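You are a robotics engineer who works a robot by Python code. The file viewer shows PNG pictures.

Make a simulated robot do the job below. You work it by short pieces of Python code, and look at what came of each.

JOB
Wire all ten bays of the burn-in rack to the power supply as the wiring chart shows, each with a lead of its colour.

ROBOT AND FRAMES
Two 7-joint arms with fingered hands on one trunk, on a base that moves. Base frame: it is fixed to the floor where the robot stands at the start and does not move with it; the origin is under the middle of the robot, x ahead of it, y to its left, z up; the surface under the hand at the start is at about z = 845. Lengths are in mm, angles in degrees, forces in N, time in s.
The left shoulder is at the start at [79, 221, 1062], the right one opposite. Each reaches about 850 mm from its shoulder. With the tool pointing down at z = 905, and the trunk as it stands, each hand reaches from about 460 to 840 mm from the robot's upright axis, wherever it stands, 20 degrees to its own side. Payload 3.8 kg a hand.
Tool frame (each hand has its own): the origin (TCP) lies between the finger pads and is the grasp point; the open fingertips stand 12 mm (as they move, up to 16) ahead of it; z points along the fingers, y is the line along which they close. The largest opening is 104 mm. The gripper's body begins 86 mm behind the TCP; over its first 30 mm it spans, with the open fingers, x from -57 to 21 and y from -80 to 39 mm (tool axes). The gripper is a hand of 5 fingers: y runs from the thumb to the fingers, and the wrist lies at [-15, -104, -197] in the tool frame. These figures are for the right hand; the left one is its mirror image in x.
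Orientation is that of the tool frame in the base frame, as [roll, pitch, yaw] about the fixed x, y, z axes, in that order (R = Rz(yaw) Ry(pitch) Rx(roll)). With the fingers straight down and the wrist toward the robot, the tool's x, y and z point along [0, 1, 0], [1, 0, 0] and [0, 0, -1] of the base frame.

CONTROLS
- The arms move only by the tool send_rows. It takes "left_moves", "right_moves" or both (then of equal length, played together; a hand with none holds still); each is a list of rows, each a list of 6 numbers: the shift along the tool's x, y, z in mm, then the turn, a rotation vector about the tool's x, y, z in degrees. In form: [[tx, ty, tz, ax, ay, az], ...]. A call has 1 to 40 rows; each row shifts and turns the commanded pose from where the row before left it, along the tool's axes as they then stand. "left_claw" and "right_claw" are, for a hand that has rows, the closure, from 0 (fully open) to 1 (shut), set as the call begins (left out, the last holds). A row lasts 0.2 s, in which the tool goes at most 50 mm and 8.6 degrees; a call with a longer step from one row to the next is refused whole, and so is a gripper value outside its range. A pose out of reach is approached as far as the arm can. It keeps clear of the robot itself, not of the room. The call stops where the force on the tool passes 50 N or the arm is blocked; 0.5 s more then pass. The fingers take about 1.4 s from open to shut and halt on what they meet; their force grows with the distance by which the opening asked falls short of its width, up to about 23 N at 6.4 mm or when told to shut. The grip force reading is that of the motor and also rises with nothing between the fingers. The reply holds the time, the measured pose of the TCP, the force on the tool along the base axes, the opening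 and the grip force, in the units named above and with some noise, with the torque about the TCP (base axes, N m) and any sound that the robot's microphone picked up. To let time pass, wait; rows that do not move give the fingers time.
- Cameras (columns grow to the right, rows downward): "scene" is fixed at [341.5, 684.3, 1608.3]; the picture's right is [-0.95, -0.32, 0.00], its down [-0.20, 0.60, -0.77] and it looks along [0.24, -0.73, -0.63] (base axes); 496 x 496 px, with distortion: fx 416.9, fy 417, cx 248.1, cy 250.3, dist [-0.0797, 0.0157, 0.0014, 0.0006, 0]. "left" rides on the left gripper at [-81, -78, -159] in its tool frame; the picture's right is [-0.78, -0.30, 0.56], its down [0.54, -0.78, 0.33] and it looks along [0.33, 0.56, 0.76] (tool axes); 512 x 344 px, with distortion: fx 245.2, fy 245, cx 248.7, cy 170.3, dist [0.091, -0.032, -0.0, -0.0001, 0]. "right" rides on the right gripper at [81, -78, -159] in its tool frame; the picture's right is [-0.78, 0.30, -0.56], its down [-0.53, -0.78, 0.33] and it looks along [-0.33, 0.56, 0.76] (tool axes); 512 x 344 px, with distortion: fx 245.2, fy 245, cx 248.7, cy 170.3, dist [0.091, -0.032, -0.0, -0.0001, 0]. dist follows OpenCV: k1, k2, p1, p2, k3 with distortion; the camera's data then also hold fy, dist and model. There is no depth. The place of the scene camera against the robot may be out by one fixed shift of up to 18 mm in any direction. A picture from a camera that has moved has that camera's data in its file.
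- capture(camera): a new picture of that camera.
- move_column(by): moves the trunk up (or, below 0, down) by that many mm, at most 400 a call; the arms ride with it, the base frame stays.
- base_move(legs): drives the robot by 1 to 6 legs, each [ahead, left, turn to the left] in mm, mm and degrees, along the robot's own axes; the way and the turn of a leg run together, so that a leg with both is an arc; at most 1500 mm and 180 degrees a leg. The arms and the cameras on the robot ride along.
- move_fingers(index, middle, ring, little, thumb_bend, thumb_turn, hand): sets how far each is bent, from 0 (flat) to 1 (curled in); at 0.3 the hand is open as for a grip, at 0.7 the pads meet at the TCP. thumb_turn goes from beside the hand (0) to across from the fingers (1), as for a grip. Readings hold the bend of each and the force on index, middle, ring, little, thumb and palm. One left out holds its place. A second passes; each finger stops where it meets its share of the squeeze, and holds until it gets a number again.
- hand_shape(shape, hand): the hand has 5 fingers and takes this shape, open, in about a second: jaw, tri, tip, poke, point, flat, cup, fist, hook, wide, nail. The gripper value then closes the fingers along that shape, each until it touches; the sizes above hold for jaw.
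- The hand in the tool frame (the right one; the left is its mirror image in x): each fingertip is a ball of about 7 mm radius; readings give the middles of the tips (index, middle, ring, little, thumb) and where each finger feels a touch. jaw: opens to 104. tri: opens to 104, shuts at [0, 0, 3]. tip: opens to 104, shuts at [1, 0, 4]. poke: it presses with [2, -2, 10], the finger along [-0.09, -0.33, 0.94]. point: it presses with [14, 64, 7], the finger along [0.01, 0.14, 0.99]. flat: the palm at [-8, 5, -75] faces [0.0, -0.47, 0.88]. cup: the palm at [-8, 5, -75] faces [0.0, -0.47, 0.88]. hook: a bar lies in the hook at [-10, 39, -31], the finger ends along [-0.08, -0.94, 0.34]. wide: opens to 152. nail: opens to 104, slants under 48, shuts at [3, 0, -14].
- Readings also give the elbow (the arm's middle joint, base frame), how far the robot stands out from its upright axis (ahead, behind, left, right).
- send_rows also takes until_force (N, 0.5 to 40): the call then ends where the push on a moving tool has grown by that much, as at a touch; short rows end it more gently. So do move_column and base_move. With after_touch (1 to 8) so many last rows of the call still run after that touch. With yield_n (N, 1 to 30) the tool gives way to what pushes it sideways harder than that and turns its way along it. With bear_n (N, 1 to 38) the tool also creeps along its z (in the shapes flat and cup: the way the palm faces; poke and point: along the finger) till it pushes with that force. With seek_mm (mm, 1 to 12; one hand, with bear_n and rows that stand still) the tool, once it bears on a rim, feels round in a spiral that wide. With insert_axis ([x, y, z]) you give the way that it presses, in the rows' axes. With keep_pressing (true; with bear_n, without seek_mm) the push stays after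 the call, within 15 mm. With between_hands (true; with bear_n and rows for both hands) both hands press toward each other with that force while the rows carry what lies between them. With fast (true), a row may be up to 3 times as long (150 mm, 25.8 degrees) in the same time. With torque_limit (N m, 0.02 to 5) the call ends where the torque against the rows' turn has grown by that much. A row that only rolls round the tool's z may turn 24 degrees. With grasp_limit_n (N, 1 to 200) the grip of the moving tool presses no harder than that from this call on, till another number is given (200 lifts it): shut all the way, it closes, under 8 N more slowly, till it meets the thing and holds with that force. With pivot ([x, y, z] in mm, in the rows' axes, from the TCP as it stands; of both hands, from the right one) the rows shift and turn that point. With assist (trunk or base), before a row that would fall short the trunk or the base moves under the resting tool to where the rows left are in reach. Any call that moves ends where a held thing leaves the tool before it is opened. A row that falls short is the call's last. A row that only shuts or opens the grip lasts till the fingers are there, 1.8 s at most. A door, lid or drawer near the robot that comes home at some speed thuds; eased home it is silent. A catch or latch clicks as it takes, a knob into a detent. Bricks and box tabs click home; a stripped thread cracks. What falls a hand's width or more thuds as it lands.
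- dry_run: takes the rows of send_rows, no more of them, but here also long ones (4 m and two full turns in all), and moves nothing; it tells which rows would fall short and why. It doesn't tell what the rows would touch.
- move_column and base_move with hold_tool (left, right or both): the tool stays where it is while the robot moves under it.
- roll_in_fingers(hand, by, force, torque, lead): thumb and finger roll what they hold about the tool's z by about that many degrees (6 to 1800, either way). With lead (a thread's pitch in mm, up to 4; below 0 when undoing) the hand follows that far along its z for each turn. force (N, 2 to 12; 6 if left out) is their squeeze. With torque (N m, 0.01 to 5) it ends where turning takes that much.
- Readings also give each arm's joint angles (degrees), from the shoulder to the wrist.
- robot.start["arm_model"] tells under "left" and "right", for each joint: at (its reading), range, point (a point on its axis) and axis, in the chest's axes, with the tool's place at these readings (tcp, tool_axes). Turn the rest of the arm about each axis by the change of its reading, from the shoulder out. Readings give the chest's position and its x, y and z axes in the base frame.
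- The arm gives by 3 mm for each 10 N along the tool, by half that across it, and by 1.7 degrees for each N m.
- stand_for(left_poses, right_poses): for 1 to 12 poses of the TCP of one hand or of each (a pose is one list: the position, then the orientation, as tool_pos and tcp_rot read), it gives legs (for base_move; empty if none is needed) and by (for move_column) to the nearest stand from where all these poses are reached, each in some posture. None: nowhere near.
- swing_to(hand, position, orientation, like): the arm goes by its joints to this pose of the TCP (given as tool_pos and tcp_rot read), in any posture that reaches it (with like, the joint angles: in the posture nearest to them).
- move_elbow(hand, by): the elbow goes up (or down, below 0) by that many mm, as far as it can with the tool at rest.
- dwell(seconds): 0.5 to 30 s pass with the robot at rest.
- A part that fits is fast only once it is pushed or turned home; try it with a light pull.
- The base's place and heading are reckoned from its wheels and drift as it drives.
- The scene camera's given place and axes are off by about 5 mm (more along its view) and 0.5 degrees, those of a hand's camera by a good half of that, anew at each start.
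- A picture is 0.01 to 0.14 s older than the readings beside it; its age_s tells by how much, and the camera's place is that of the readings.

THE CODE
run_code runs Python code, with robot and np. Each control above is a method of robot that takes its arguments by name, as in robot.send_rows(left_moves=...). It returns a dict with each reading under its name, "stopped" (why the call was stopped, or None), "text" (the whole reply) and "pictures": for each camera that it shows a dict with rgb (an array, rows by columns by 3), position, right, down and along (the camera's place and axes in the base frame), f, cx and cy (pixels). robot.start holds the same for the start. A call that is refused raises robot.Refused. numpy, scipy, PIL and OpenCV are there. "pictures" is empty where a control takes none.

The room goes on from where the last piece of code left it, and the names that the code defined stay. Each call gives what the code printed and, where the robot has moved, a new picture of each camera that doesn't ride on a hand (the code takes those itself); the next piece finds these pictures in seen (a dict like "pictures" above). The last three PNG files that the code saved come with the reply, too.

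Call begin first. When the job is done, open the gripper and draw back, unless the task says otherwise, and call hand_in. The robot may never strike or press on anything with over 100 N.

Request:
begin()

```text
The code runs in /workdir/runs/start0.
time_s: 0.0
left_tool_pos: [466.8, 173.0, 1281.5]
left_tcp_rot: [-180.0, 0.2, 90.1]
left_ft_force: [-0.5, -0.6, 0.6]
left_wrist_torque: [0.01, 0.01, 0.02]
left_width: 103.5
left_grip_force: 0.1
left_shape: jaw
left_bend: [0.3, 0.3, 0.3, 0.3, 0.3, 0.97]
left_finger forces: [0.0, 0.0, 0.1, 0.1, 0.0, 0.1]
left_fingertips: [[-6.8, 58.0, 2.9], [10.9, 59.2, 3.6], [28.3, 60.5, 0.3], [43.1, 56.7, -19.2], [-0.1, -58.7, 2.4]]
left_joint angles: [143.8, 37.9, -66.6, 83.0, 89.2, -115.2, 45.5]
left_elbow: [262.8, 377.4, 1231.2]
right_tool_pos: [516.1, -161.7, 1213.9]
right_tcp_rot: [180.0, 0.0, 89.9]
right_ft_force: [-1.0, 0.1, 1.0]
right_wrist_torque: [-0.02, 0.02, 0.0]
right_width: 103.5
right_grip_force: 0.0
right_shape: jaw
right_bend: [0.3, 0.3, 0.3, 0.3, 0.3, 0.97]
right_finger forces: [0.0, 0.0, 0.0, 0.1, 0.0, 0.0]
right_fingertips: [[5.8, 57.9, 3.7], [-10.8, 59.0, 4.2], [-28.0, 58.9, 0.9], [-43.0, 56.5, -18.3], [-0.2, -58.6, 1.5]]
right_joint angles: [125.1, 35.7, -54.6, 88.9, -104.8, 115.0, -134.1]
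right_elbow: [306.1, -373.4, 1167.4]
trunk travel left (down, up): [-150.0, 306.0]
robot x, y, heading: [-0.1, 1.4, 0.1]
stands out: [593.0, 316.0, 456.0, 452.0]
chest position: [40.7, -0.6, 1071.5]
chest axes: [[0.97, 0.0, -0.243], [0.0, 1.0, 0.0], [0.243, 0.0, 0.97]]
at 0 s; pictures: scene
```

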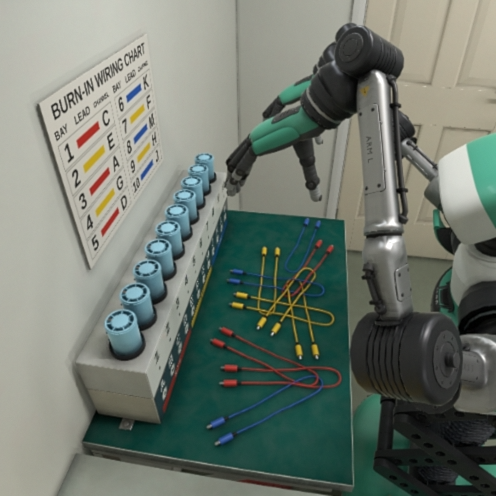

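```python
from PIL import Image
import cv2, json
print({k:(v if k not in('pictures',) else None) for k,v in robot.start.items() if k!='text'})
def save(p,name,s=2):
    im=Image.fromarray(p['rgb']); im=im.resize((im.width*s,im.height*s),Image.LANCZOS); im.save(name)
save(robot.start['pictures']['scene'],'scene.png',3)
for c in ['left','right']:
    r=robot.capture(camera=c); p=r['pictures'][c]; save(p,c+'.png',2); print({k:v for k,v in p.items() if k!='rgb'})
```

```text
{'stopped': None, 'time_s': 0.0, 'left_tool_pos': [466.8, 173.0, 1281.5], 'left_tcp_rot': [-180.0, 0.2, 90.1], 'left_ft_force': [-0.5, -0.6, 0.6], 'left_wrist_torque': [0.01, 0.01, 0.02], 'left_width': 103.5, 'left_grip_force': 0.1, 'left_shape': 'jaw', 'left_bend': [0.3, 0.3, 0.3, 0.3, 0.3, 0.97], 'left_finger forces': [0.0, 0.0, 0.1, 0.1, 0.0, 0.1], 'left_fingertips': [[-6.8, 58.0, 2.9], [10.9, 59.2, 3.6], [28.3, 60.5, 0.3], [43.1, 56.7, -19.2], [-0.1, -58.7, 2.4]], 'left_joint angles': [143.8, 37.9, -66.6, 83.0, 89.2, -115.2, 45.5], 'left_elbow': [262.8, 377.4, 1231.2], 'right_tool_pos': [516.1, -161.7, 1213.9], 'right_tcp_rot': [180.0, 0.0, 89.9], 'right_ft_force': [-1.0, 0.1, 1.0], 'right_wrist_torque': [-0.02, 0.02, 0.0], 'right_width': 103.5, 'right_grip_force': 0.0, 'right_shape': 'jaw', 'right_bend': [0.3, 0.3, 0.3, 0.3, 0.3, 0.97], 'right_finger forces': [0.0, 0.0, 0.0, 0.1, 0.0, 0.0], 'right_fingertips': [[5.8, 57.9, 3.7], [-10.8, 59.0, 4.2], [-28.0, 58.9, 0.9], [-43.0, 56.5, -18.3], [-0.2, -58.6, 1.5]], 'right_joint angles': [125.1, 35.7, -54.6, 88.9, -104.8, 115.0, -134.1], 'right_elbow': [306.1, -373.4, 1167.4], 'trunk travel left (down, up)': [-150.0, 306.0], 'robot x, y, heading': [-0.1, 1.4, 0.1], 'stands out': [593.0, 316.0, 456.0, 452.0], 'chest position': [40.7, -0.6, 1071.5], 'chest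 axes': [[0.97, 0.0, -0.243], [0.0, 1.0, 0.0], [0.243, 0.0, 0.97]], 'pictures': None, 'arm_model': {'left': {'at': [143.82, 37.86, -66.62, 83.0, 89.16, -115.17, 45.49], 'range': [[-66.0, 170.0], [-23.0, 147.0], [-147.0, 147.0], [2.0, 144.0], [-164.0, 164.0], [-115.0, 115.0], [-172.0, 172.0]], 'point': [[39.6, 152.1, 0.2], [39.6, 221.1, 0.2], [80.4, 274.9, 56.0], [176.0, 378.9, 206.7], [196.9, 331.8, 302.9], [212.2, 188.1, 472.7], [255.0, 188.1, 438.1]], 'axis': [[0.0, -1.0, 0.0], [-0.8074, 0.0, 0.5901], [-0.4659, -0.6137, -0.6375], [0.8848, -0.3133, -0.345], [-0.0687, 0.6445, -0.7615], [-0.448, -0.7019, -0.5537], [-0.7775, 0.0002, 0.6288]], 'slides': [False, False, False, False, False, False, False], 'tcp': [361.4, 173.0, 306.7], 'tool_axes': [[-0.0006, 1.0, -0.0011], [0.9701, 0.0009, 0.2425], [0.2425, -0.0009, -0.9701]]}, 'right': {'at': [125.08, 35.72, -54.59, 88.94, -104.77, 114.96, -134.12], 'range': [[-66.0, 170.0], [-23.0, 147.0], [-147.0, 147.0], [2.0, 144.0], [-164.0, 164.0], [-115.0, 115.0], [-172.0, 172.0]], 'point': [[39.6, -152.1, 0.2], [39.6, -221.1, 0.2], [97.8, -272.3, 41.1], [235.2, -372.0, 158.6], [262.0, -321.3, 251.4], [277.3, -176.2, 420.0], [320.1, -176.2, 385.5]], 'axis': [[0.0, -1.0, 0.0], [0.575, 0.0, -0.8181], [0.6643, -0.5838, 0.4669], [-0.7454, -0.4705, 0.4723], [0.0683, 0.6508, 0.7561], [-0.4512, 0.6961, -0.5584], [0.7779, 0.0001, -0.6284]], 'slides': [False, False, False, False, False, False, False], 'tcp': [426.5, -161.2, 254.1], 'tool_axes': [[-0.0002, 1.0, 0.0], [0.97, 0.0002, 0.243], [0.243, 0.0, -0.97]]}}}
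{'position': array([ 387.7,   92.5, 1440.8]), 'right': array([-0.2949, -0.7775, -0.5554]), 'down': array([-0.7778,  0.533 , -0.3332]), 'along': array([ 0.555 ,  0.3337, -0.7619]), 'f': 245.2, 'cx': 248.7, 'cy': 170.3, 'fy': 245.0, 'dist': array([ 0.091 , -0.032 , -0.    , -0.0001,  0.    ]), 'model': 'radial', 'age_s': 0.048}
{'position': array([ 437.1,  -78.6, 1374.5]), 'right': array([ 0.2953, -0.7767,  0.5564]), 'down': array([-0.7779, -0.5335, -0.3318]), 'along': array([ 0.5546, -0.3348, -0.7618]), 'f': 245.2, 'cx': 248.7, 'cy': 170.3, 'fy': 245.0, 'dist': array([ 0.091 , -0.032 , -0.    , -0.0001,  0.    ]), 'model': 'radial', 'age_s': 0.034}
at 0 s; pictures: scene.png, left.png, right.png
```

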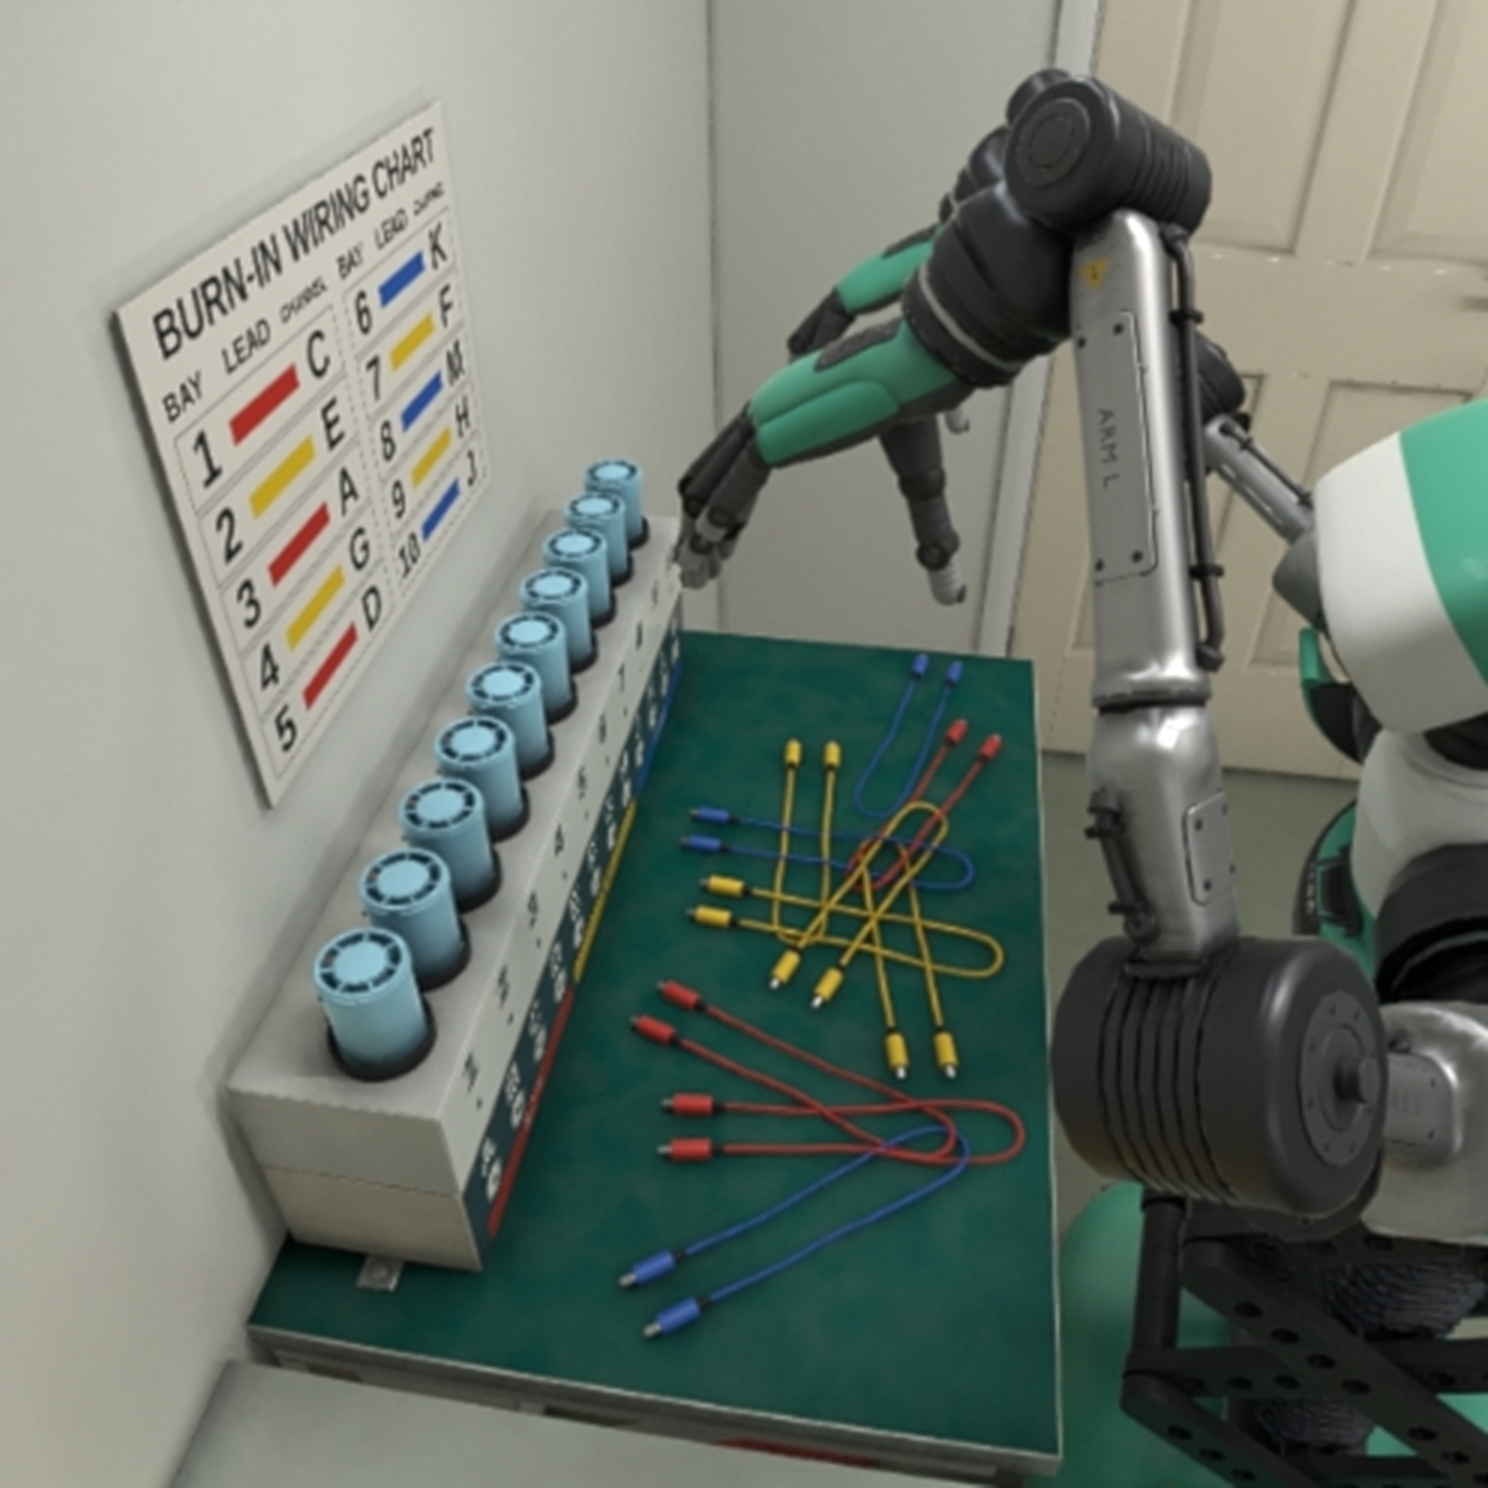

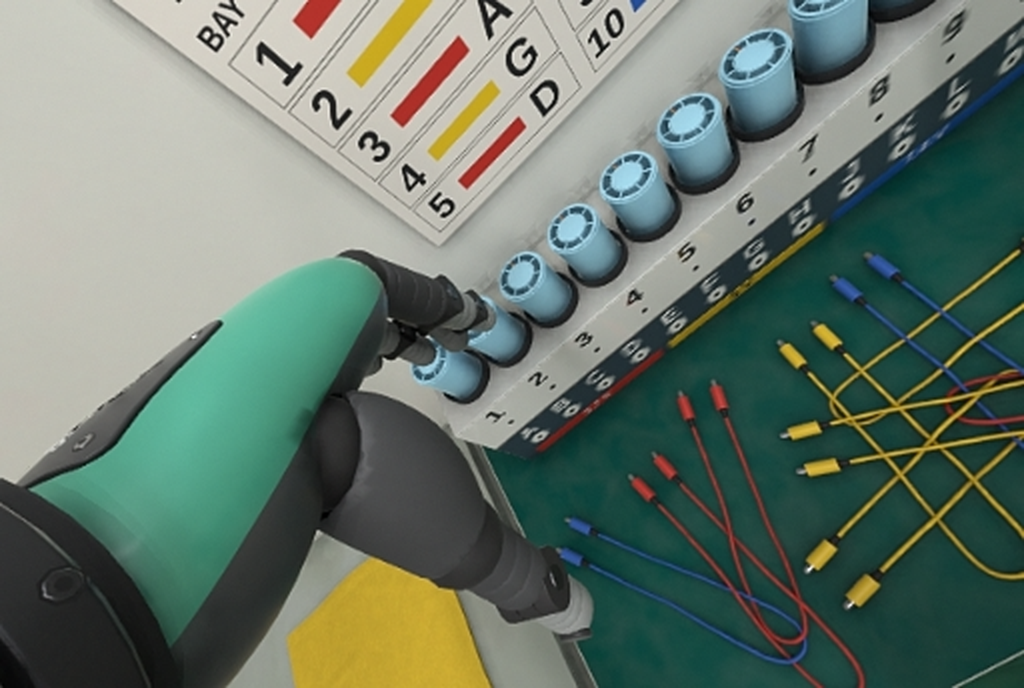

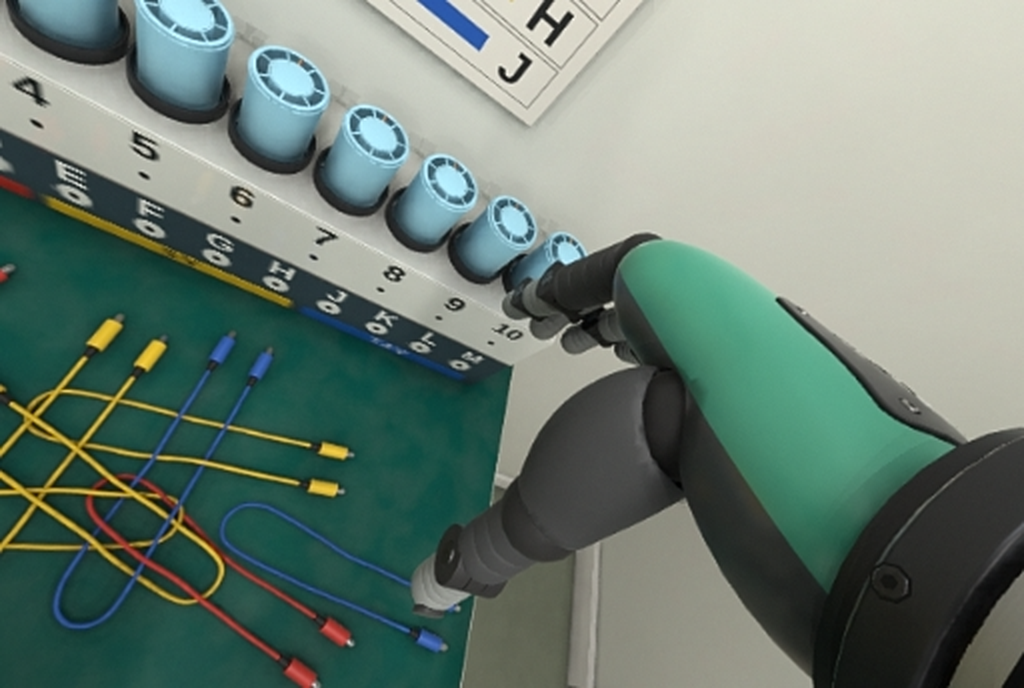

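```python
import time
from scipy.spatial.transform import Rotation as Rot
from PIL import ImageDraw
np.set_printoptions(precision=2,suppress=True,linewidth=160)
def Kd(p):
    return np.array([[p['f'],0,p['cx']],[0,p.get('fy',p['f']),p['cy']],[0,0,1.]]), np.array(p.get('dist',np.zeros(5)),float)
def camR(p):
    M=np.array([p['right'],p['down'],p['along']],float)
    U,_,Vt=np.linalg.svd(M); return U@Vt
def proj(p,P):
    P=np.atleast_2d(np.array(P,float)); K,d=Kd(p)
    c=(P-np.array(p['position']))@camR(p).T
    x=c[:,0]/c[:,2]; y=c[:,1]/c[:,2]; r2=x*x+y*y
    k=1+d[0]*r2+d[1]*r2*r2+d[4]*r2**3
    xd=x*k+2*d[2]*x*y+d[3]*(r2+2*x*x); yd=y*k+d[2]*(r2+2*y*y)+2*d[3]*x*y
    uv=np.stack([K[0,0]*xd+K[0,2],K[1,1]*yd+K[1,2]],1)
    uv[(c[:,2]<=1)|(r2>2.6)]=-1e4
    return uv
def ray(p,uv):
    K,d=Kd(p); uv=np.atleast_2d(np.array(uv,float))
    n=cv2.undistortPointsIter(uv.reshape(-1,1,2),K,d,None,None,(3,50,1e-9)).reshape(-1,2)
    v=np.c_[n,np.ones(len(n))]@camR(p); return v/np.linalg.norm(v,axis=1,keepdims=True)
def hit(p,uv,axis,val):
    v=ray(p,uv); o=np.array(p['position']); t=(val-o[axis])/v[:,axis]; return o+v*t[:,None]
def tri(obs):
    A=np.zeros((3,3)); b=np.zeros(3)
    for p,uv in obs:
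        v=ray(p,uv)[0]; M=np.eye(3)-np.outer(v,v); A+=M; b+=M@np.array(p['position'])
    X=np.linalg.solve(A,b)
    return X,[float(np.linalg.norm(proj(p,X)[0]-np.array(uv))) for p,uv in obs]
def ortho(p,o,du,dv,w,h):
    uu,vv=np.meshgrid(np.arange(w),np.arange(h))
    P=np.array(o,float)+uu.reshape(-1,1)*np.array(du,float)+vv.reshape(-1,1)*np.array(dv,float)
    uv=proj(p,P).astype(np.float32).reshape(h,w,2)
    return cv2.remap(p['rgb'],uv[...,0],uv[...,1],cv2.INTER_CUBIC)
def topview(p,z=850,x0=250,x1=800,y0=-550,y1=550,s=1.3,grid=50):
    w=int((y1-y0)*s);h=int((x1-x0)*s)
    im=Image.fromarray(ortho(p,[x1,y1,z],[0,-1/s,0],[-1/s,0,0],w,h)); d=ImageDraw.Draw(im)
    if grid:
        for y in range(int(np.ceil(y0/grid))*grid,int(y1)+1,grid):
            u=(y1-y)*s; d.line([u,0,u,8],fill='white'); d.text((u+2,8),str(y),fill='magenta')
            for x in range(int(np.ceil(x0/grid))*grid,int(x1)+1,grid):
                v=(x1-x)*s; d.point([u,v],fill='white'); d.ellipse([u-1,v-1,u+1,v+1],fill='white')
        for x in range(int(np.ceil(x0/grid))*grid,int(x1)+1,grid):
            v=(x1-x)*s; d.text((2,v-5),str(x),fill='magenta')
    return im
def cap(c):
    return robot.capture(camera=c)['pictures'][c]
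S0=robot.start['pictures']['scene']; L0=cap('left'); R0=cap('right')
topview(S0).save('a.png'); topview(L0).save('b.png'); topview(R0).save('c.png')
for n,a,b in [('4',(634,313),(37,123)),('5',(695,267),(145,175)),('6',(752,222),(237,219)),('7',(815,170),(314,256)),('8',(879,117),(381,290)),('9',(950,58),(440,319)),('E',(677,326),(73,196)),('F',(715,294),(149,228)),('G',(758,260),(216,257)),('H',(803,226),(276,284)),('J',(850,187),(329,307)),('K',(900,148),(378,328)),('L',(953,107),(423,347))]:
    print(n,tri([(L0,np.array(a)/2-.25),(R0,np.array(b)/2-.25)]))
```

```text
4 (array([671.82, 141.29, 950.47]), [0.24506346526135783, 0.37096412553063696])
5 (array([667.75,  65.68, 973.8 ]), [1.043010065565431, 1.3966579801949026])
6 (array([676.98,   2.39, 974.58]), [1.6162315306923705, 1.9137701448210744])
7 (array([682.34, -59.9 , 982.87]), [1.6763596657779447, 1.7661614098851248])
8 (array([ 696.48, -122.77,  975.58]), [1.4479790851641947, 1.3614733836591215])
9 (array([ 707.98, -186.39,  973.61]), [1.4057485366448932, 1.1900276381004435])
E (array([658.99, 113.56, 898.25]), [0.8960490456323418, 1.2574110070872135])
F (array([669.06,  61.73, 898.01]), [0.8645158190281129, 1.1048936685613973])
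G (array([675.36,   8.61, 902.89]), [1.0199917119290711, 1.190030351855646])
H (array([685.06, -43.77, 898.77]), [1.3060570305413266, 1.3930600065970935])
J (array([693.47, -95.69, 900.89]), [1.0965882293808475, 1.0735221845848226])
K (array([ 705.81, -149.68,  894.42]), [1.5076730110343548, 1.361040836667331])
L (array([ 719.63, -206.1 ,  885.86]), [2.156683781491572, 1.8050689582995714])
at 0 s; pictures: a.png, b.png, c.png
```

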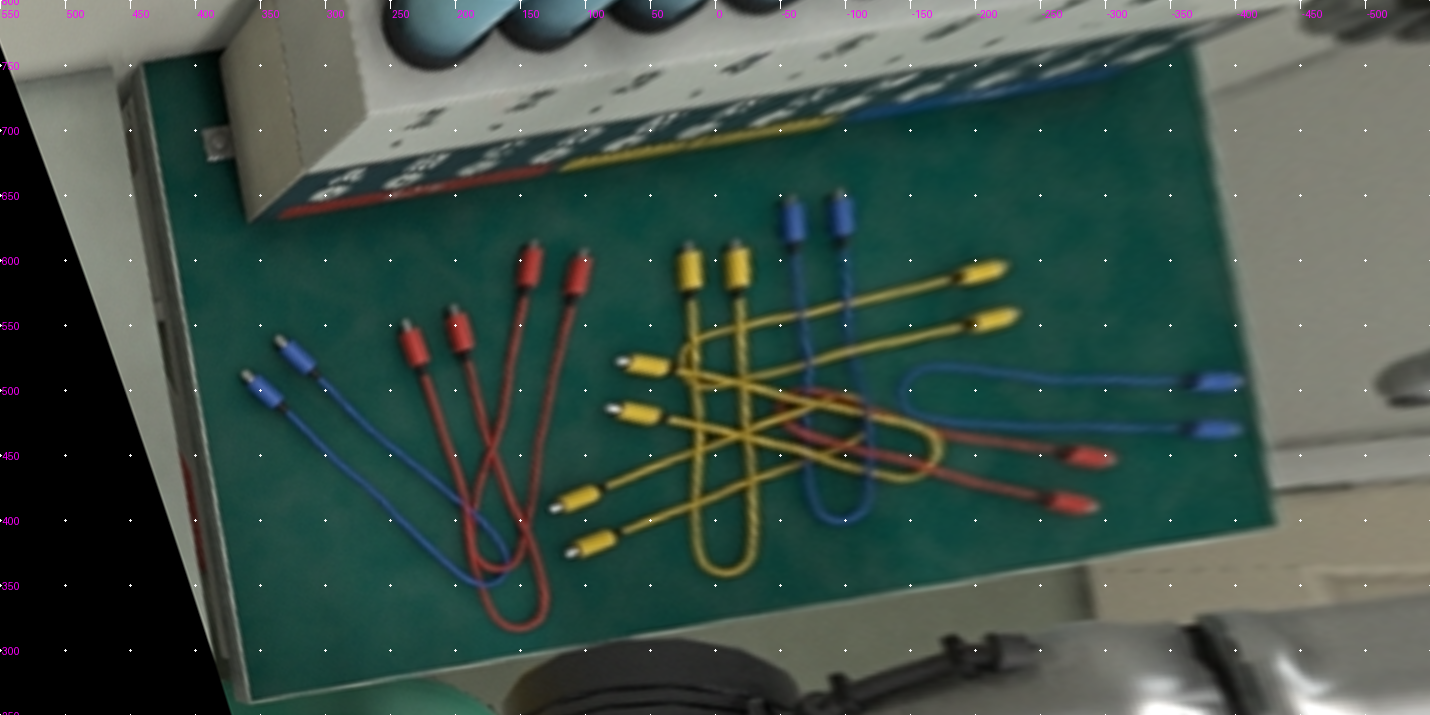

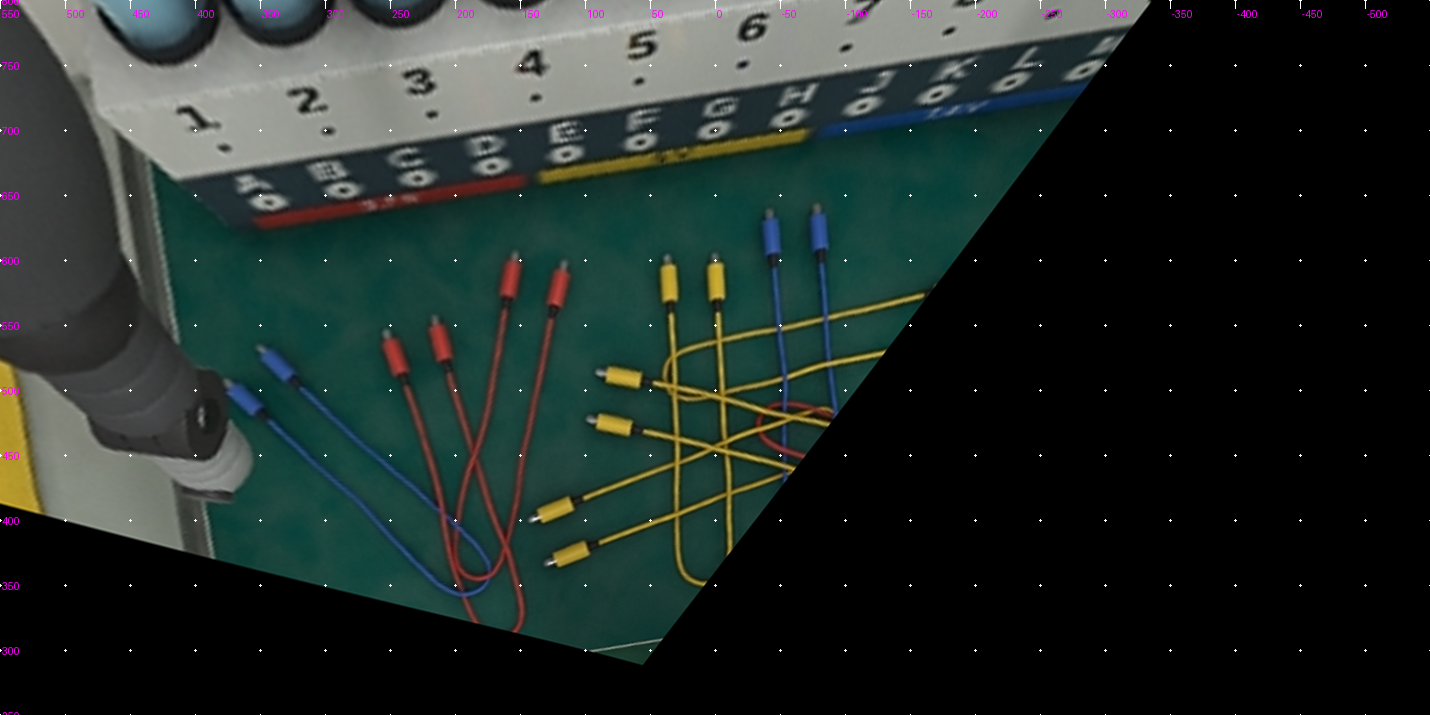

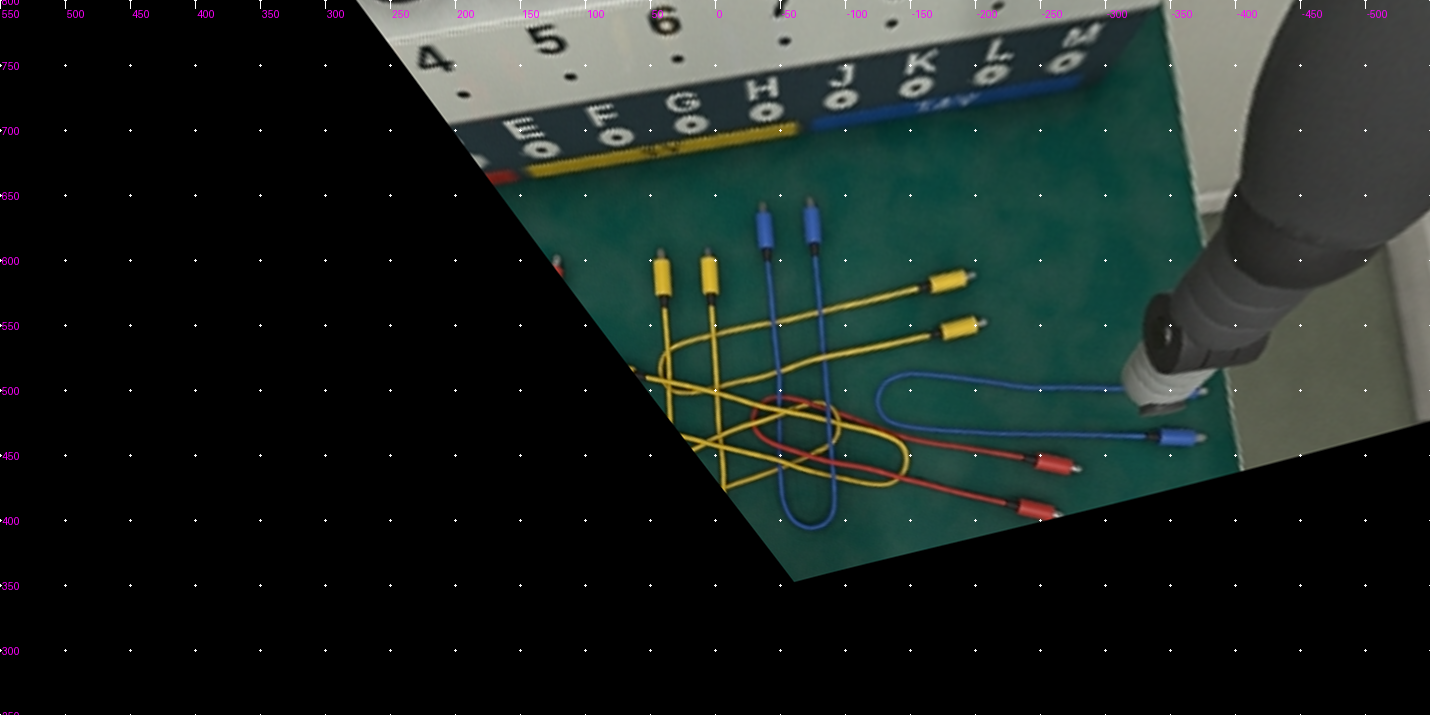

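```python
from scipy.optimize import least_squares
AM=robot.start['arm_model']
ST=dict(robot.start)
def upd(r):
    global ST
    ST.update({k:v for k,v in r.items() if k!='pictures'}); return r
def cap(c):
    r=upd(robot.capture(camera=c)); p=r['pictures'][c]
    if c!='scene' and c+'_tool_pos' in r:
        p['T']=pose(c)
    p['cam']=c
    return p
def pose(h):
    T=np.eye(4); T[:3,:3]=Rot.from_euler('xyz',ST[h+'_tcp_rot'],degrees=True).as_matrix(); T[:3,3]=ST[h+'_tool_pos']; return T
def chest():
    T=np.eye(4); M=np.array(ST['chest axes']).T; U,_,Vt=np.linalg.svd(M); T[:3,:3]=U@Vt; T[:3,3]=ST['chest position']; return T
def rotm(ax,a):
    x,y,z=ax; c=np.cos(a); s=np.sin(a); C=1-c
    return np.array([[c+x*x*C,x*y*C-z*s,x*z*C+y*s],[y*x*C+z*s,c+y*y*C,y*z*C-x*s],[z*x*C-y*s,z*y*C+x*s,c+z*z*C]])
MOD={}
for h in AM:
    m=AM[h]; ax=np.array(m['axis']); ax/=np.linalg.norm(ax,axis=1,keepdims=True)
    U,_,Vt=np.linalg.svd(np.array(m['tool_axes']).T)
    MOD[h]=dict(at=np.array(m['at']),rng=np.array(m['range']),pt=np.array(m['point']),ax=ax,tcp=np.array(m['tcp']),R=U@Vt)
def fk(h,q,C=None,jac=False):
    m=MOD[h]; C=chest() if C is None else C
    R=C[:3,:3].copy(); t=C[:3,3].copy(); pts=[]; axs=[]
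    for i in range(7):
        pts.append(R@m['pt'][i]+t); axs.append(R@m['ax'][i])
        Ri=rotm(m['ax'][i],np.radians(q[i]-m['at'][i]))
        t=t+R@(m['pt'][i]-Ri@m['pt'][i]); R=R@Ri
    T=np.eye(4); T[:3,:3]=R@m['R']; T[:3,3]=R@m['tcp']+t
    pts=np.array(pts); axs=np.array(axs)
    if jac:
        J=np.vstack([np.cross(axs,T[:3,3]-pts).T,axs.T*200]); return T,pts,J
    return T,pts
def ik(h,T,q0,C=None,margin=3,it=80):
    m=MOD[h]; q=np.array(q0,float); lo=m['rng'][:,0]+margin; hi=m['rng'][:,1]-margin; q=np.clip(q,lo,hi)
    C=chest() if C is None else C
    for k in range(it):
        F,pts,J=fk(h,q,C,True)
        e=np.r_[T[:3,3]-F[:3,3],200*Rot.from_matrix(T[:3,:3]@F[:3,:3].T).as_rotvec()]
        if np.linalg.norm(e)<0.3: return q,True
        w=np.ones(7)
        for _ in range(3):
            Jw=J*w; dq=w*(Jw.T@np.linalg.solve(Jw@Jw.T+100*np.eye(6),e))
            bad=((q<=lo+1e-6)&(dq<0))|((q>=hi-1e-6)&(dq>0))
            if not bad.any(): break
            w[bad]=0
        dq=np.degrees(dq); n=np.abs(dq).max()
        if n>20: dq*=20/n
        q=np.clip(q+dq,lo,hi)
    return q,False
r=upd(robot.dwell(seconds=0.5))
print(r['text'])
for h in ['left','right']:
    T,pts=fk(h,ST[h+'_joint angles']); print(T,pose(h),pts,sep='\n')
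    p=cap(h); print(p.keys()); T=pose(h); print((np.array(p['position'])-T[:3,3])@T[:3,:3], camR(p)@T[:3,:3])
print(robot.capture(camera='left').keys())
for sh in ['tri','tip','nail']:
    r=upd(robot.hand_shape(shape=sh,hand='right')); print(sh,r['right_fingertips'],r['right_bend'],r['right_width'])
    r=upd(robot.send_rows(right_moves=[[0]*6]*3,right_claw=0.8)); print(sh,r['right_fingertips'],r['right_bend'],r['right_width'], list(r['pictures']))
    save(cap('right'),sh+'.png',2)
```

```text
time_s: 0.5
left_tool_pos: [466.8, 173.1, 1281.5]
left_tcp_rot: [-179.9, 0.2, 90.1]
left_ft_force: [0.2, -0.5, 0.2]
left_mean force: [-0.11, 0.04, -0.06]
left_wrist_torque: [0.01, 0.01, 0.01]
left_width: 103.5
left_grip_force: 0.0
left_shape: jaw
left_bend: [0.3, 0.3, 0.3, 0.3, 0.3, 0.97]
left_finger forces: [0.1, 0.0, 0.0, 0.0, 0.0, 0.1]
left_fingertips: [[-6.8, 58.0, 2.9], [10.9, 59.2, 3.6], [28.3, 60.5, 0.3], [43.1, 56.7, -19.2], [-0.1, -58.7, 2.4]]
left_joint angles: [143.8, 37.9, -66.6, 83.0, 89.2, -115.2, 45.5]
left_elbow: [262.8, 377.4, 1231.2]
right_tool_pos: [516.1, -161.8, 1213.9]
right_tcp_rot: [180.0, 0.0, 89.9]
right_ft_force: [-0.4, 1.2, 0.8]
right_mean force: [-0.23, -0.25, -0.29]
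right_wrist_torque: [0.0, 0.01, 0.01]
right_width: 103.5
right_grip_force: 0.1
right_shape: jaw
right_bend: [0.3, 0.3, 0.3, 0.3, 0.3, 0.97]
right_finger forces: [0.0, 0.1, 0.1, 0.0, 0.0, 0.0]
right_fingertips: [[5.8, 57.9, 3.7], [-10.8, 59.0, 4.2], [-28.0, 58.9, 0.9], [-43.0, 56.5, -18.3], [-0.2, -58.6, 1.5]]
right_joint angles: [125.1, 35.7, -54.6, 88.9, -104.8, 115.0, -134.1]
right_elbow: [306.1, -373.4, 1167.4]
trunk travel left (down, up): [-150.0, 306.0]
robot x, y, heading: [-0.1, 1.4, 0.1]
stands out: [593.0, 316.0, 456.0, 452.0]
chest position: [40.7, -0.6, 1071.5]
chest axes: [[0.97, 0.0, -0.243], [0.0, 1.0, 0.0], [0.243, 0.0, 0.97]]
[[  -0.      1.     -0.    465.68]
 [   1.      0.     -0.    172.67]
 [  -0.     -0.     -1.   1281.08]
 [   0.      0.      0.      1.  ]]
[[  -0.     1.    -0.   466.8]
 [   1.     0.    -0.   173.1]
 [  -0.    -0.    -1.  1281.5]
 [   0.     0.     0.     1. ]]
[[  79.16  151.5  1062.07]
 [  79.16  220.5  1062.07]
 [ 132.28  274.35 1106.24]
 [ 261.62  378.48 1229.11]
 [ 305.3   331.45 1317.37]
 [ 361.48  187.88 1478.45]
 [ 394.54  187.85 1434.45]]
dict_keys(['position', 'right', 'down', 'along', 'f', 'cx', 'cy', 'fy', 'dist', 'model', 'age_s', 'rgb', 'cam'])
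[ -80.92  -79.42 -158.88] [[-0.78 -0.3   0.56]
 [ 0.54 -0.78  0.33]
 [ 0.34  0.56  0.76]]
[[   0.      1.     -0.    516.2 ]
 [   1.     -0.     -0.   -161.92]
 [  -0.     -0.     -1.   1214.43]
 [   0.      0.      0.      1.  ]]
[[   0.     1.     0.   516.1]
 [   1.    -0.    -0.  -161.8]
 [   0.     0.    -1.  1213.9]
 [   0.     0.     0.     1. ]]
[[  79.16 -152.7  1062.07]
 [  79.16 -221.7  1062.07]
 [ 145.56 -272.88 1087.63]
 [ 307.41 -372.51 1168.29]
 [ 355.97 -321.83 1251.8 ]
 [ 411.82 -176.77 1411.64]
 [ 444.94 -176.81 1367.77]]
dict_keys(['position', 'right', 'down', 'along', 'f', 'cx', 'cy', 'fy', 'dist', 'model', 'age_s', 'rgb', 'cam'])
[  83.06  -79.15 -160.6 ] [[-0.78  0.3  -0.56]
 [-0.53 -0.78  0.33]
 [-0.33  0.56  0.76]]
dict_keys(['stopped', 'text', 'taken', 'pictures'])
tri [[8.8, 57.7, 3.0], [-9.1, 59.2, 4.1], [-25.3, -6.9, -52.3], [-37.6, -9.2, -55.6], [-0.2, -58.6, 1.5]] [0.31, 0.3, 0.93, 0.92, 0.3, 0.97] 101.8
tri [[9.3, 16.5, 3.9], [-9.2, 17.9, 3.9], [-24.6, -6.4, -54.8], [-36.7, -8.2, -62.1], [0.2, -18.2, 3.0]] [0.63, 0.62, 0.95, 0.96, 0.61, 1.0] 23.2 []
tip [[0.4, 57.8, 3.0], [-8.4, -5.1, -43.2], [-24.6, -6.4, -54.8], [-36.7, -8.2, -62.1], [-0.4, -58.5, 2.2]] [0.31, 0.91, 0.95, 0.96, 0.33, 0.96] 99.1
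tip [[0.1, 16.9, 3.9], [-8.2, -3.4, -46.9], [-24.6, -7.3, -56.0], [-37.4, -7.1, -61.4], [-0.5, -18.1, 3.6]] [0.62, 0.93, 0.95, 0.96, 0.62, 1.0] 19.3 []
nail [[0.3, 54.2, 4.2], [-8.9, -3.9, -47.5], [-24.6, -7.3, -56.0], [-37.4, -7.1, -61.4], [0.6, -57.7, 2.5]] [0.33, 0.93, 0.95, 0.96, 0.35, 0.98] 93.8
nail [[1.8, 17.9, -14.1], [-8.9, -3.9, -47.5], [-25.8, -6.6, -54.8], [-35.3, -8.0, -61.8], [2.0, -18.2, -15.4]] [0.72, 0.93, 0.95, 0.96, 0.5, 1.0] 21.0 []
at 10 s; pictures: scene, tri.png, tip.png, nail.png
```

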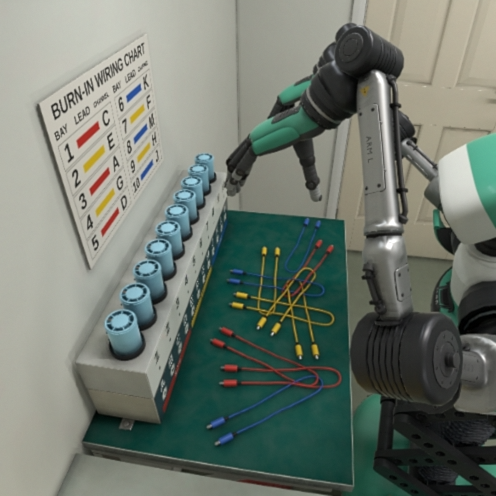

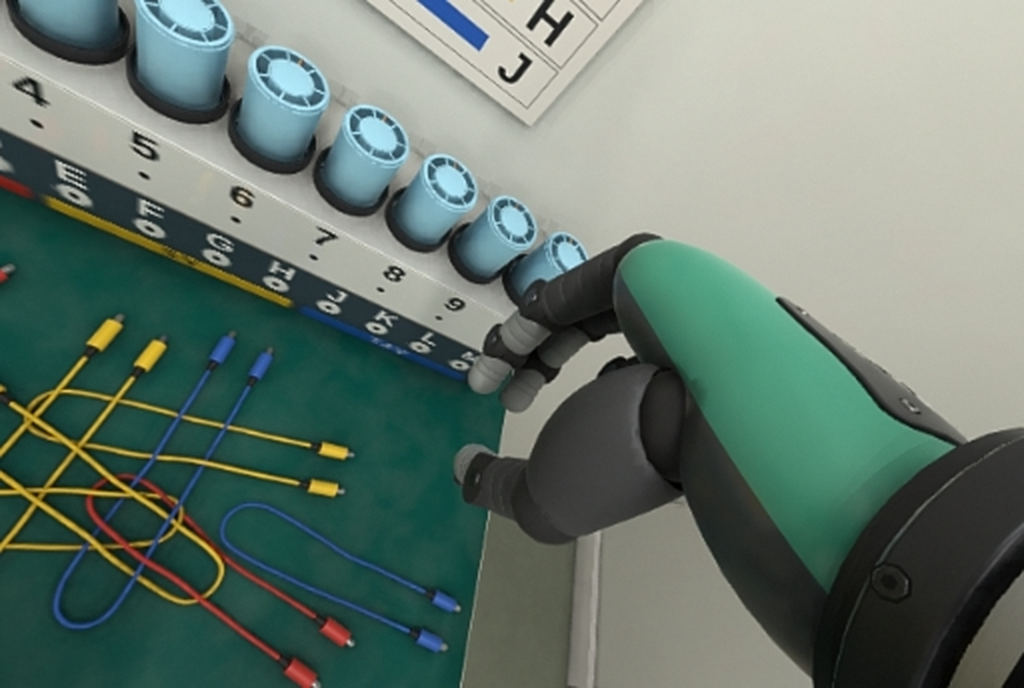

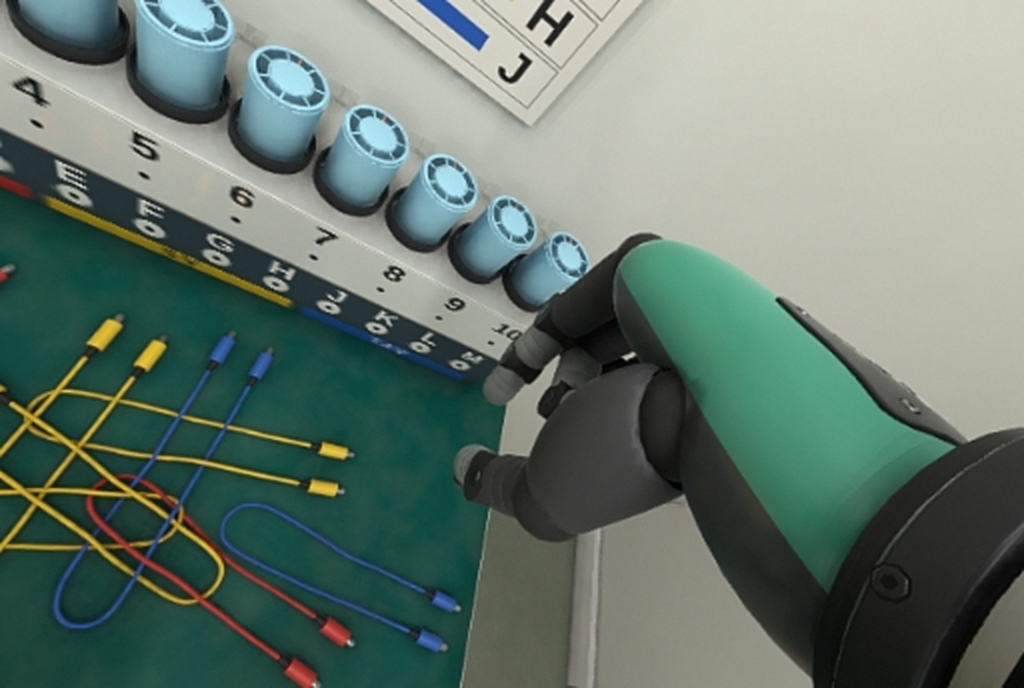

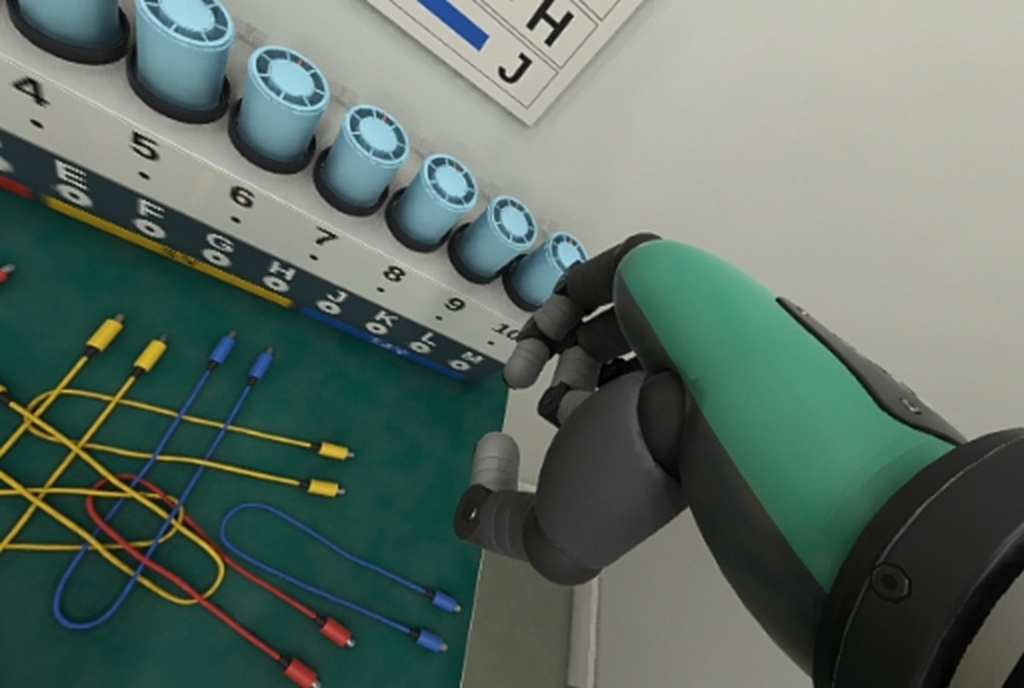

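```python
SG={'right':1,'left':-1}
CAMT={}
for h in ['left','right']:
    ps=[];Rs=[]
    for i in range(4):
        upd(robot.dwell(seconds=0.5)); p=cap(h); T=pose(h)
        ps.append((np.array(p['position'])-T[:3,3])@T[:3,:3]); Rs.append((camR(p)@T[:3,:3]).T)
    X=np.eye(4); X[:3,3]=np.mean(ps,0); X[:3,:3]=Rot.from_matrix(Rs).mean().as_matrix(); CAMT[h]=X; print(np.array(ps))
YAW=np.radians(9.6); RO=np.array([675.,8,0]); TZ=845.
def nu(): return np.array([np.cos(YAW),np.sin(YAW),0]),np.array([-np.sin(YAW),np.cos(YAW),0])
def grasp_R(h,a,th,roll=0):
    # plug axis a (world), tilt th of fingers from the normal, roll about the axis
    a=np.array(a,float); a/=np.linalg.norm(a); d=np.array([0,0,-1.]); d=d-a*(d@a); d/=np.linalg.norm(d)
    d=rotm(a,np.radians(roll))@d
    t=np.radians(th); z=a*np.sin(t)+d*np.cos(t); x=SG[h]*(a*np.cos(t)-d*np.sin(t))
    return np.c_[x,np.cross(z,x),z]
def mkT(R,p):
    T=np.eye(4); T[:3,:3]=R; T[:3,3]=p; return T
rng=np.random.default_rng(0)
def iks(h,T,n=12,C=None,margin=5):
    out=[]; m=MOD[h]
    for k in range(n):
        q0=np.array(ST[h+'_joint angles']) if k==0 else rng.uniform(m['rng'][:,0]*.8,m['rng'][:,1]*.8)
        q,ok=ik(h,T,q0,C,margin)
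        if ok: out.append(q)
    return out
n,u=nu()
for h in ['right']:
  for y in [-260,0,250]:
    for z in [895,970]:
      for roll in [-40,0,40]:
        P=RO+u*y-n*20+[0,0,z]; T=mkT(grasp_R(h,n,30,roll),P); s=iks(h,T,8)
        print(h,y,z,roll,len(s),[np.round(q).astype(int).tolist() for q in s[:2]], np.round(fk(h,s[0])[1][[3,5]]).tolist() if s else '')
print(robot.dry_run(right_moves=[[0,0,50,0,0,0]]))
```

```text
[[ -80.82  -79.24 -159.02]
 [ -80.92  -79.24 -159.02]
 [ -80.82  -79.24 -159.02]
 [ -80.82  -79.24 -159.02]]
[[  82.96  -79.24 -160.6 ]
 [  82.96  -79.24 -160.6 ]
 [  82.96  -79.24 -160.5 ]
 [  82.96  -79.24 -160.6 ]]
right -260 895 -40 4 [[108, 25, -114, 82, -156, 106, -42], [46, -18, -3, 82, -85, -70, 83]] [[356.0, -320.0, 1071.0], [558.0, -88.0, 953.0]]
right -260 895 0 4 [[91, 38, -72, 86, -148, 98, -51], [58, -2, -6, 86, 147, 97, -96]] [[322.0, -379.0, 1014.0], [571.0, -167.0, 1058.0]]
right -260 895 40 5 [[86, 45, -57, 78, -115, 83, -55], [66, 21, -12, 78, 28, -102, 108]] [[296.0, -412.0, 1007.0], [593.0, -295.0, 1087.0]]
right -260 970 -40 5 [[116, 27, -111, 85, -154, 108, -49], [53, -16, -6, 85, -79, -75, 73]] [[348.0, -330.0, 1106.0], [558.0, -88.0, 1028.0]]
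right -260 970 0 6 [[98, 37, -70, 84, -144, 103, -56], [-61, 142, 81, 84, 55, -92, 134]] [[330.0, -374.0, 1047.0], [571.0, -167.0, 1133.0]]
right -260 970 40 4 [[93, 43, -55, 75, -113, 92, -56], [97, 45, -61, 75, 70, -89, 125]] [[308.0, -403.0, 1036.0], [593.0, -295.0, 1162.0]]
right 0 895 -40 0 [] 
right 0 895 0 4 [[102, 2, -88, 69, -137, 108, -30], [110, 1, -98, 69, 56, -102, 154]] [[372.0, -201.0, 1052.0], [528.0, 89.0, 1058.0]]
right 0 895 40 2 [[88, 19, -65, 83, -126, 92, -26], [74, 9, -44, 83, 34, -102, 143]] [[357.0, -291.0, 998.0], [549.0, -39.0, 1087.0]]
right 0 970 -40 0 [] 
right 0 970 0 3 [[114, 1, -91, 67, -125, 108, -32], [120, 1, -99, 67, 64, -104, 151]] [[368.0, -198.0, 1111.0], [528.0, 89.0, 1133.0]]
right 0 970 40 2 [[96, 17, -62, 80, -121, 98, -28], [95, 16, -60, 80, -123, 99, -28]] [[365.0, -281.0, 1036.0], [549.0, -39.0, 1162.0]]
right 250 895 -40 0 [] 
right 250 895 0 0 [] 
right 250 895 40 0 [] 
right 250 970 -40 0 [] 
right 250 970 0 0 [] 
right 250 970 40 0 [] 
{'stopped': None, 'text': 'every row is in reach\nright fingertips at the last pose, as now bent (base frame): [[534.0, -158.0, 1177.0], [512.0, -170.0, 1211.0], [509.0, -186.0, 1219.0], [508.0, -197.0, 1226.0], [498.0, -159.0, 1179.0]]', 'every row is in reach': '', 'right fingertips at the last pose, as now bent (base frame)': [[534.0, -158.0, 1177.0], [512.0, -170.0, 1211.0], [509.0, -186.0, 1219.0], [508.0, -197.0, 1226.0], [498.0, -159.0, 1179.0]], 'pictures': {}}
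at 14 s; pictures: scene
```

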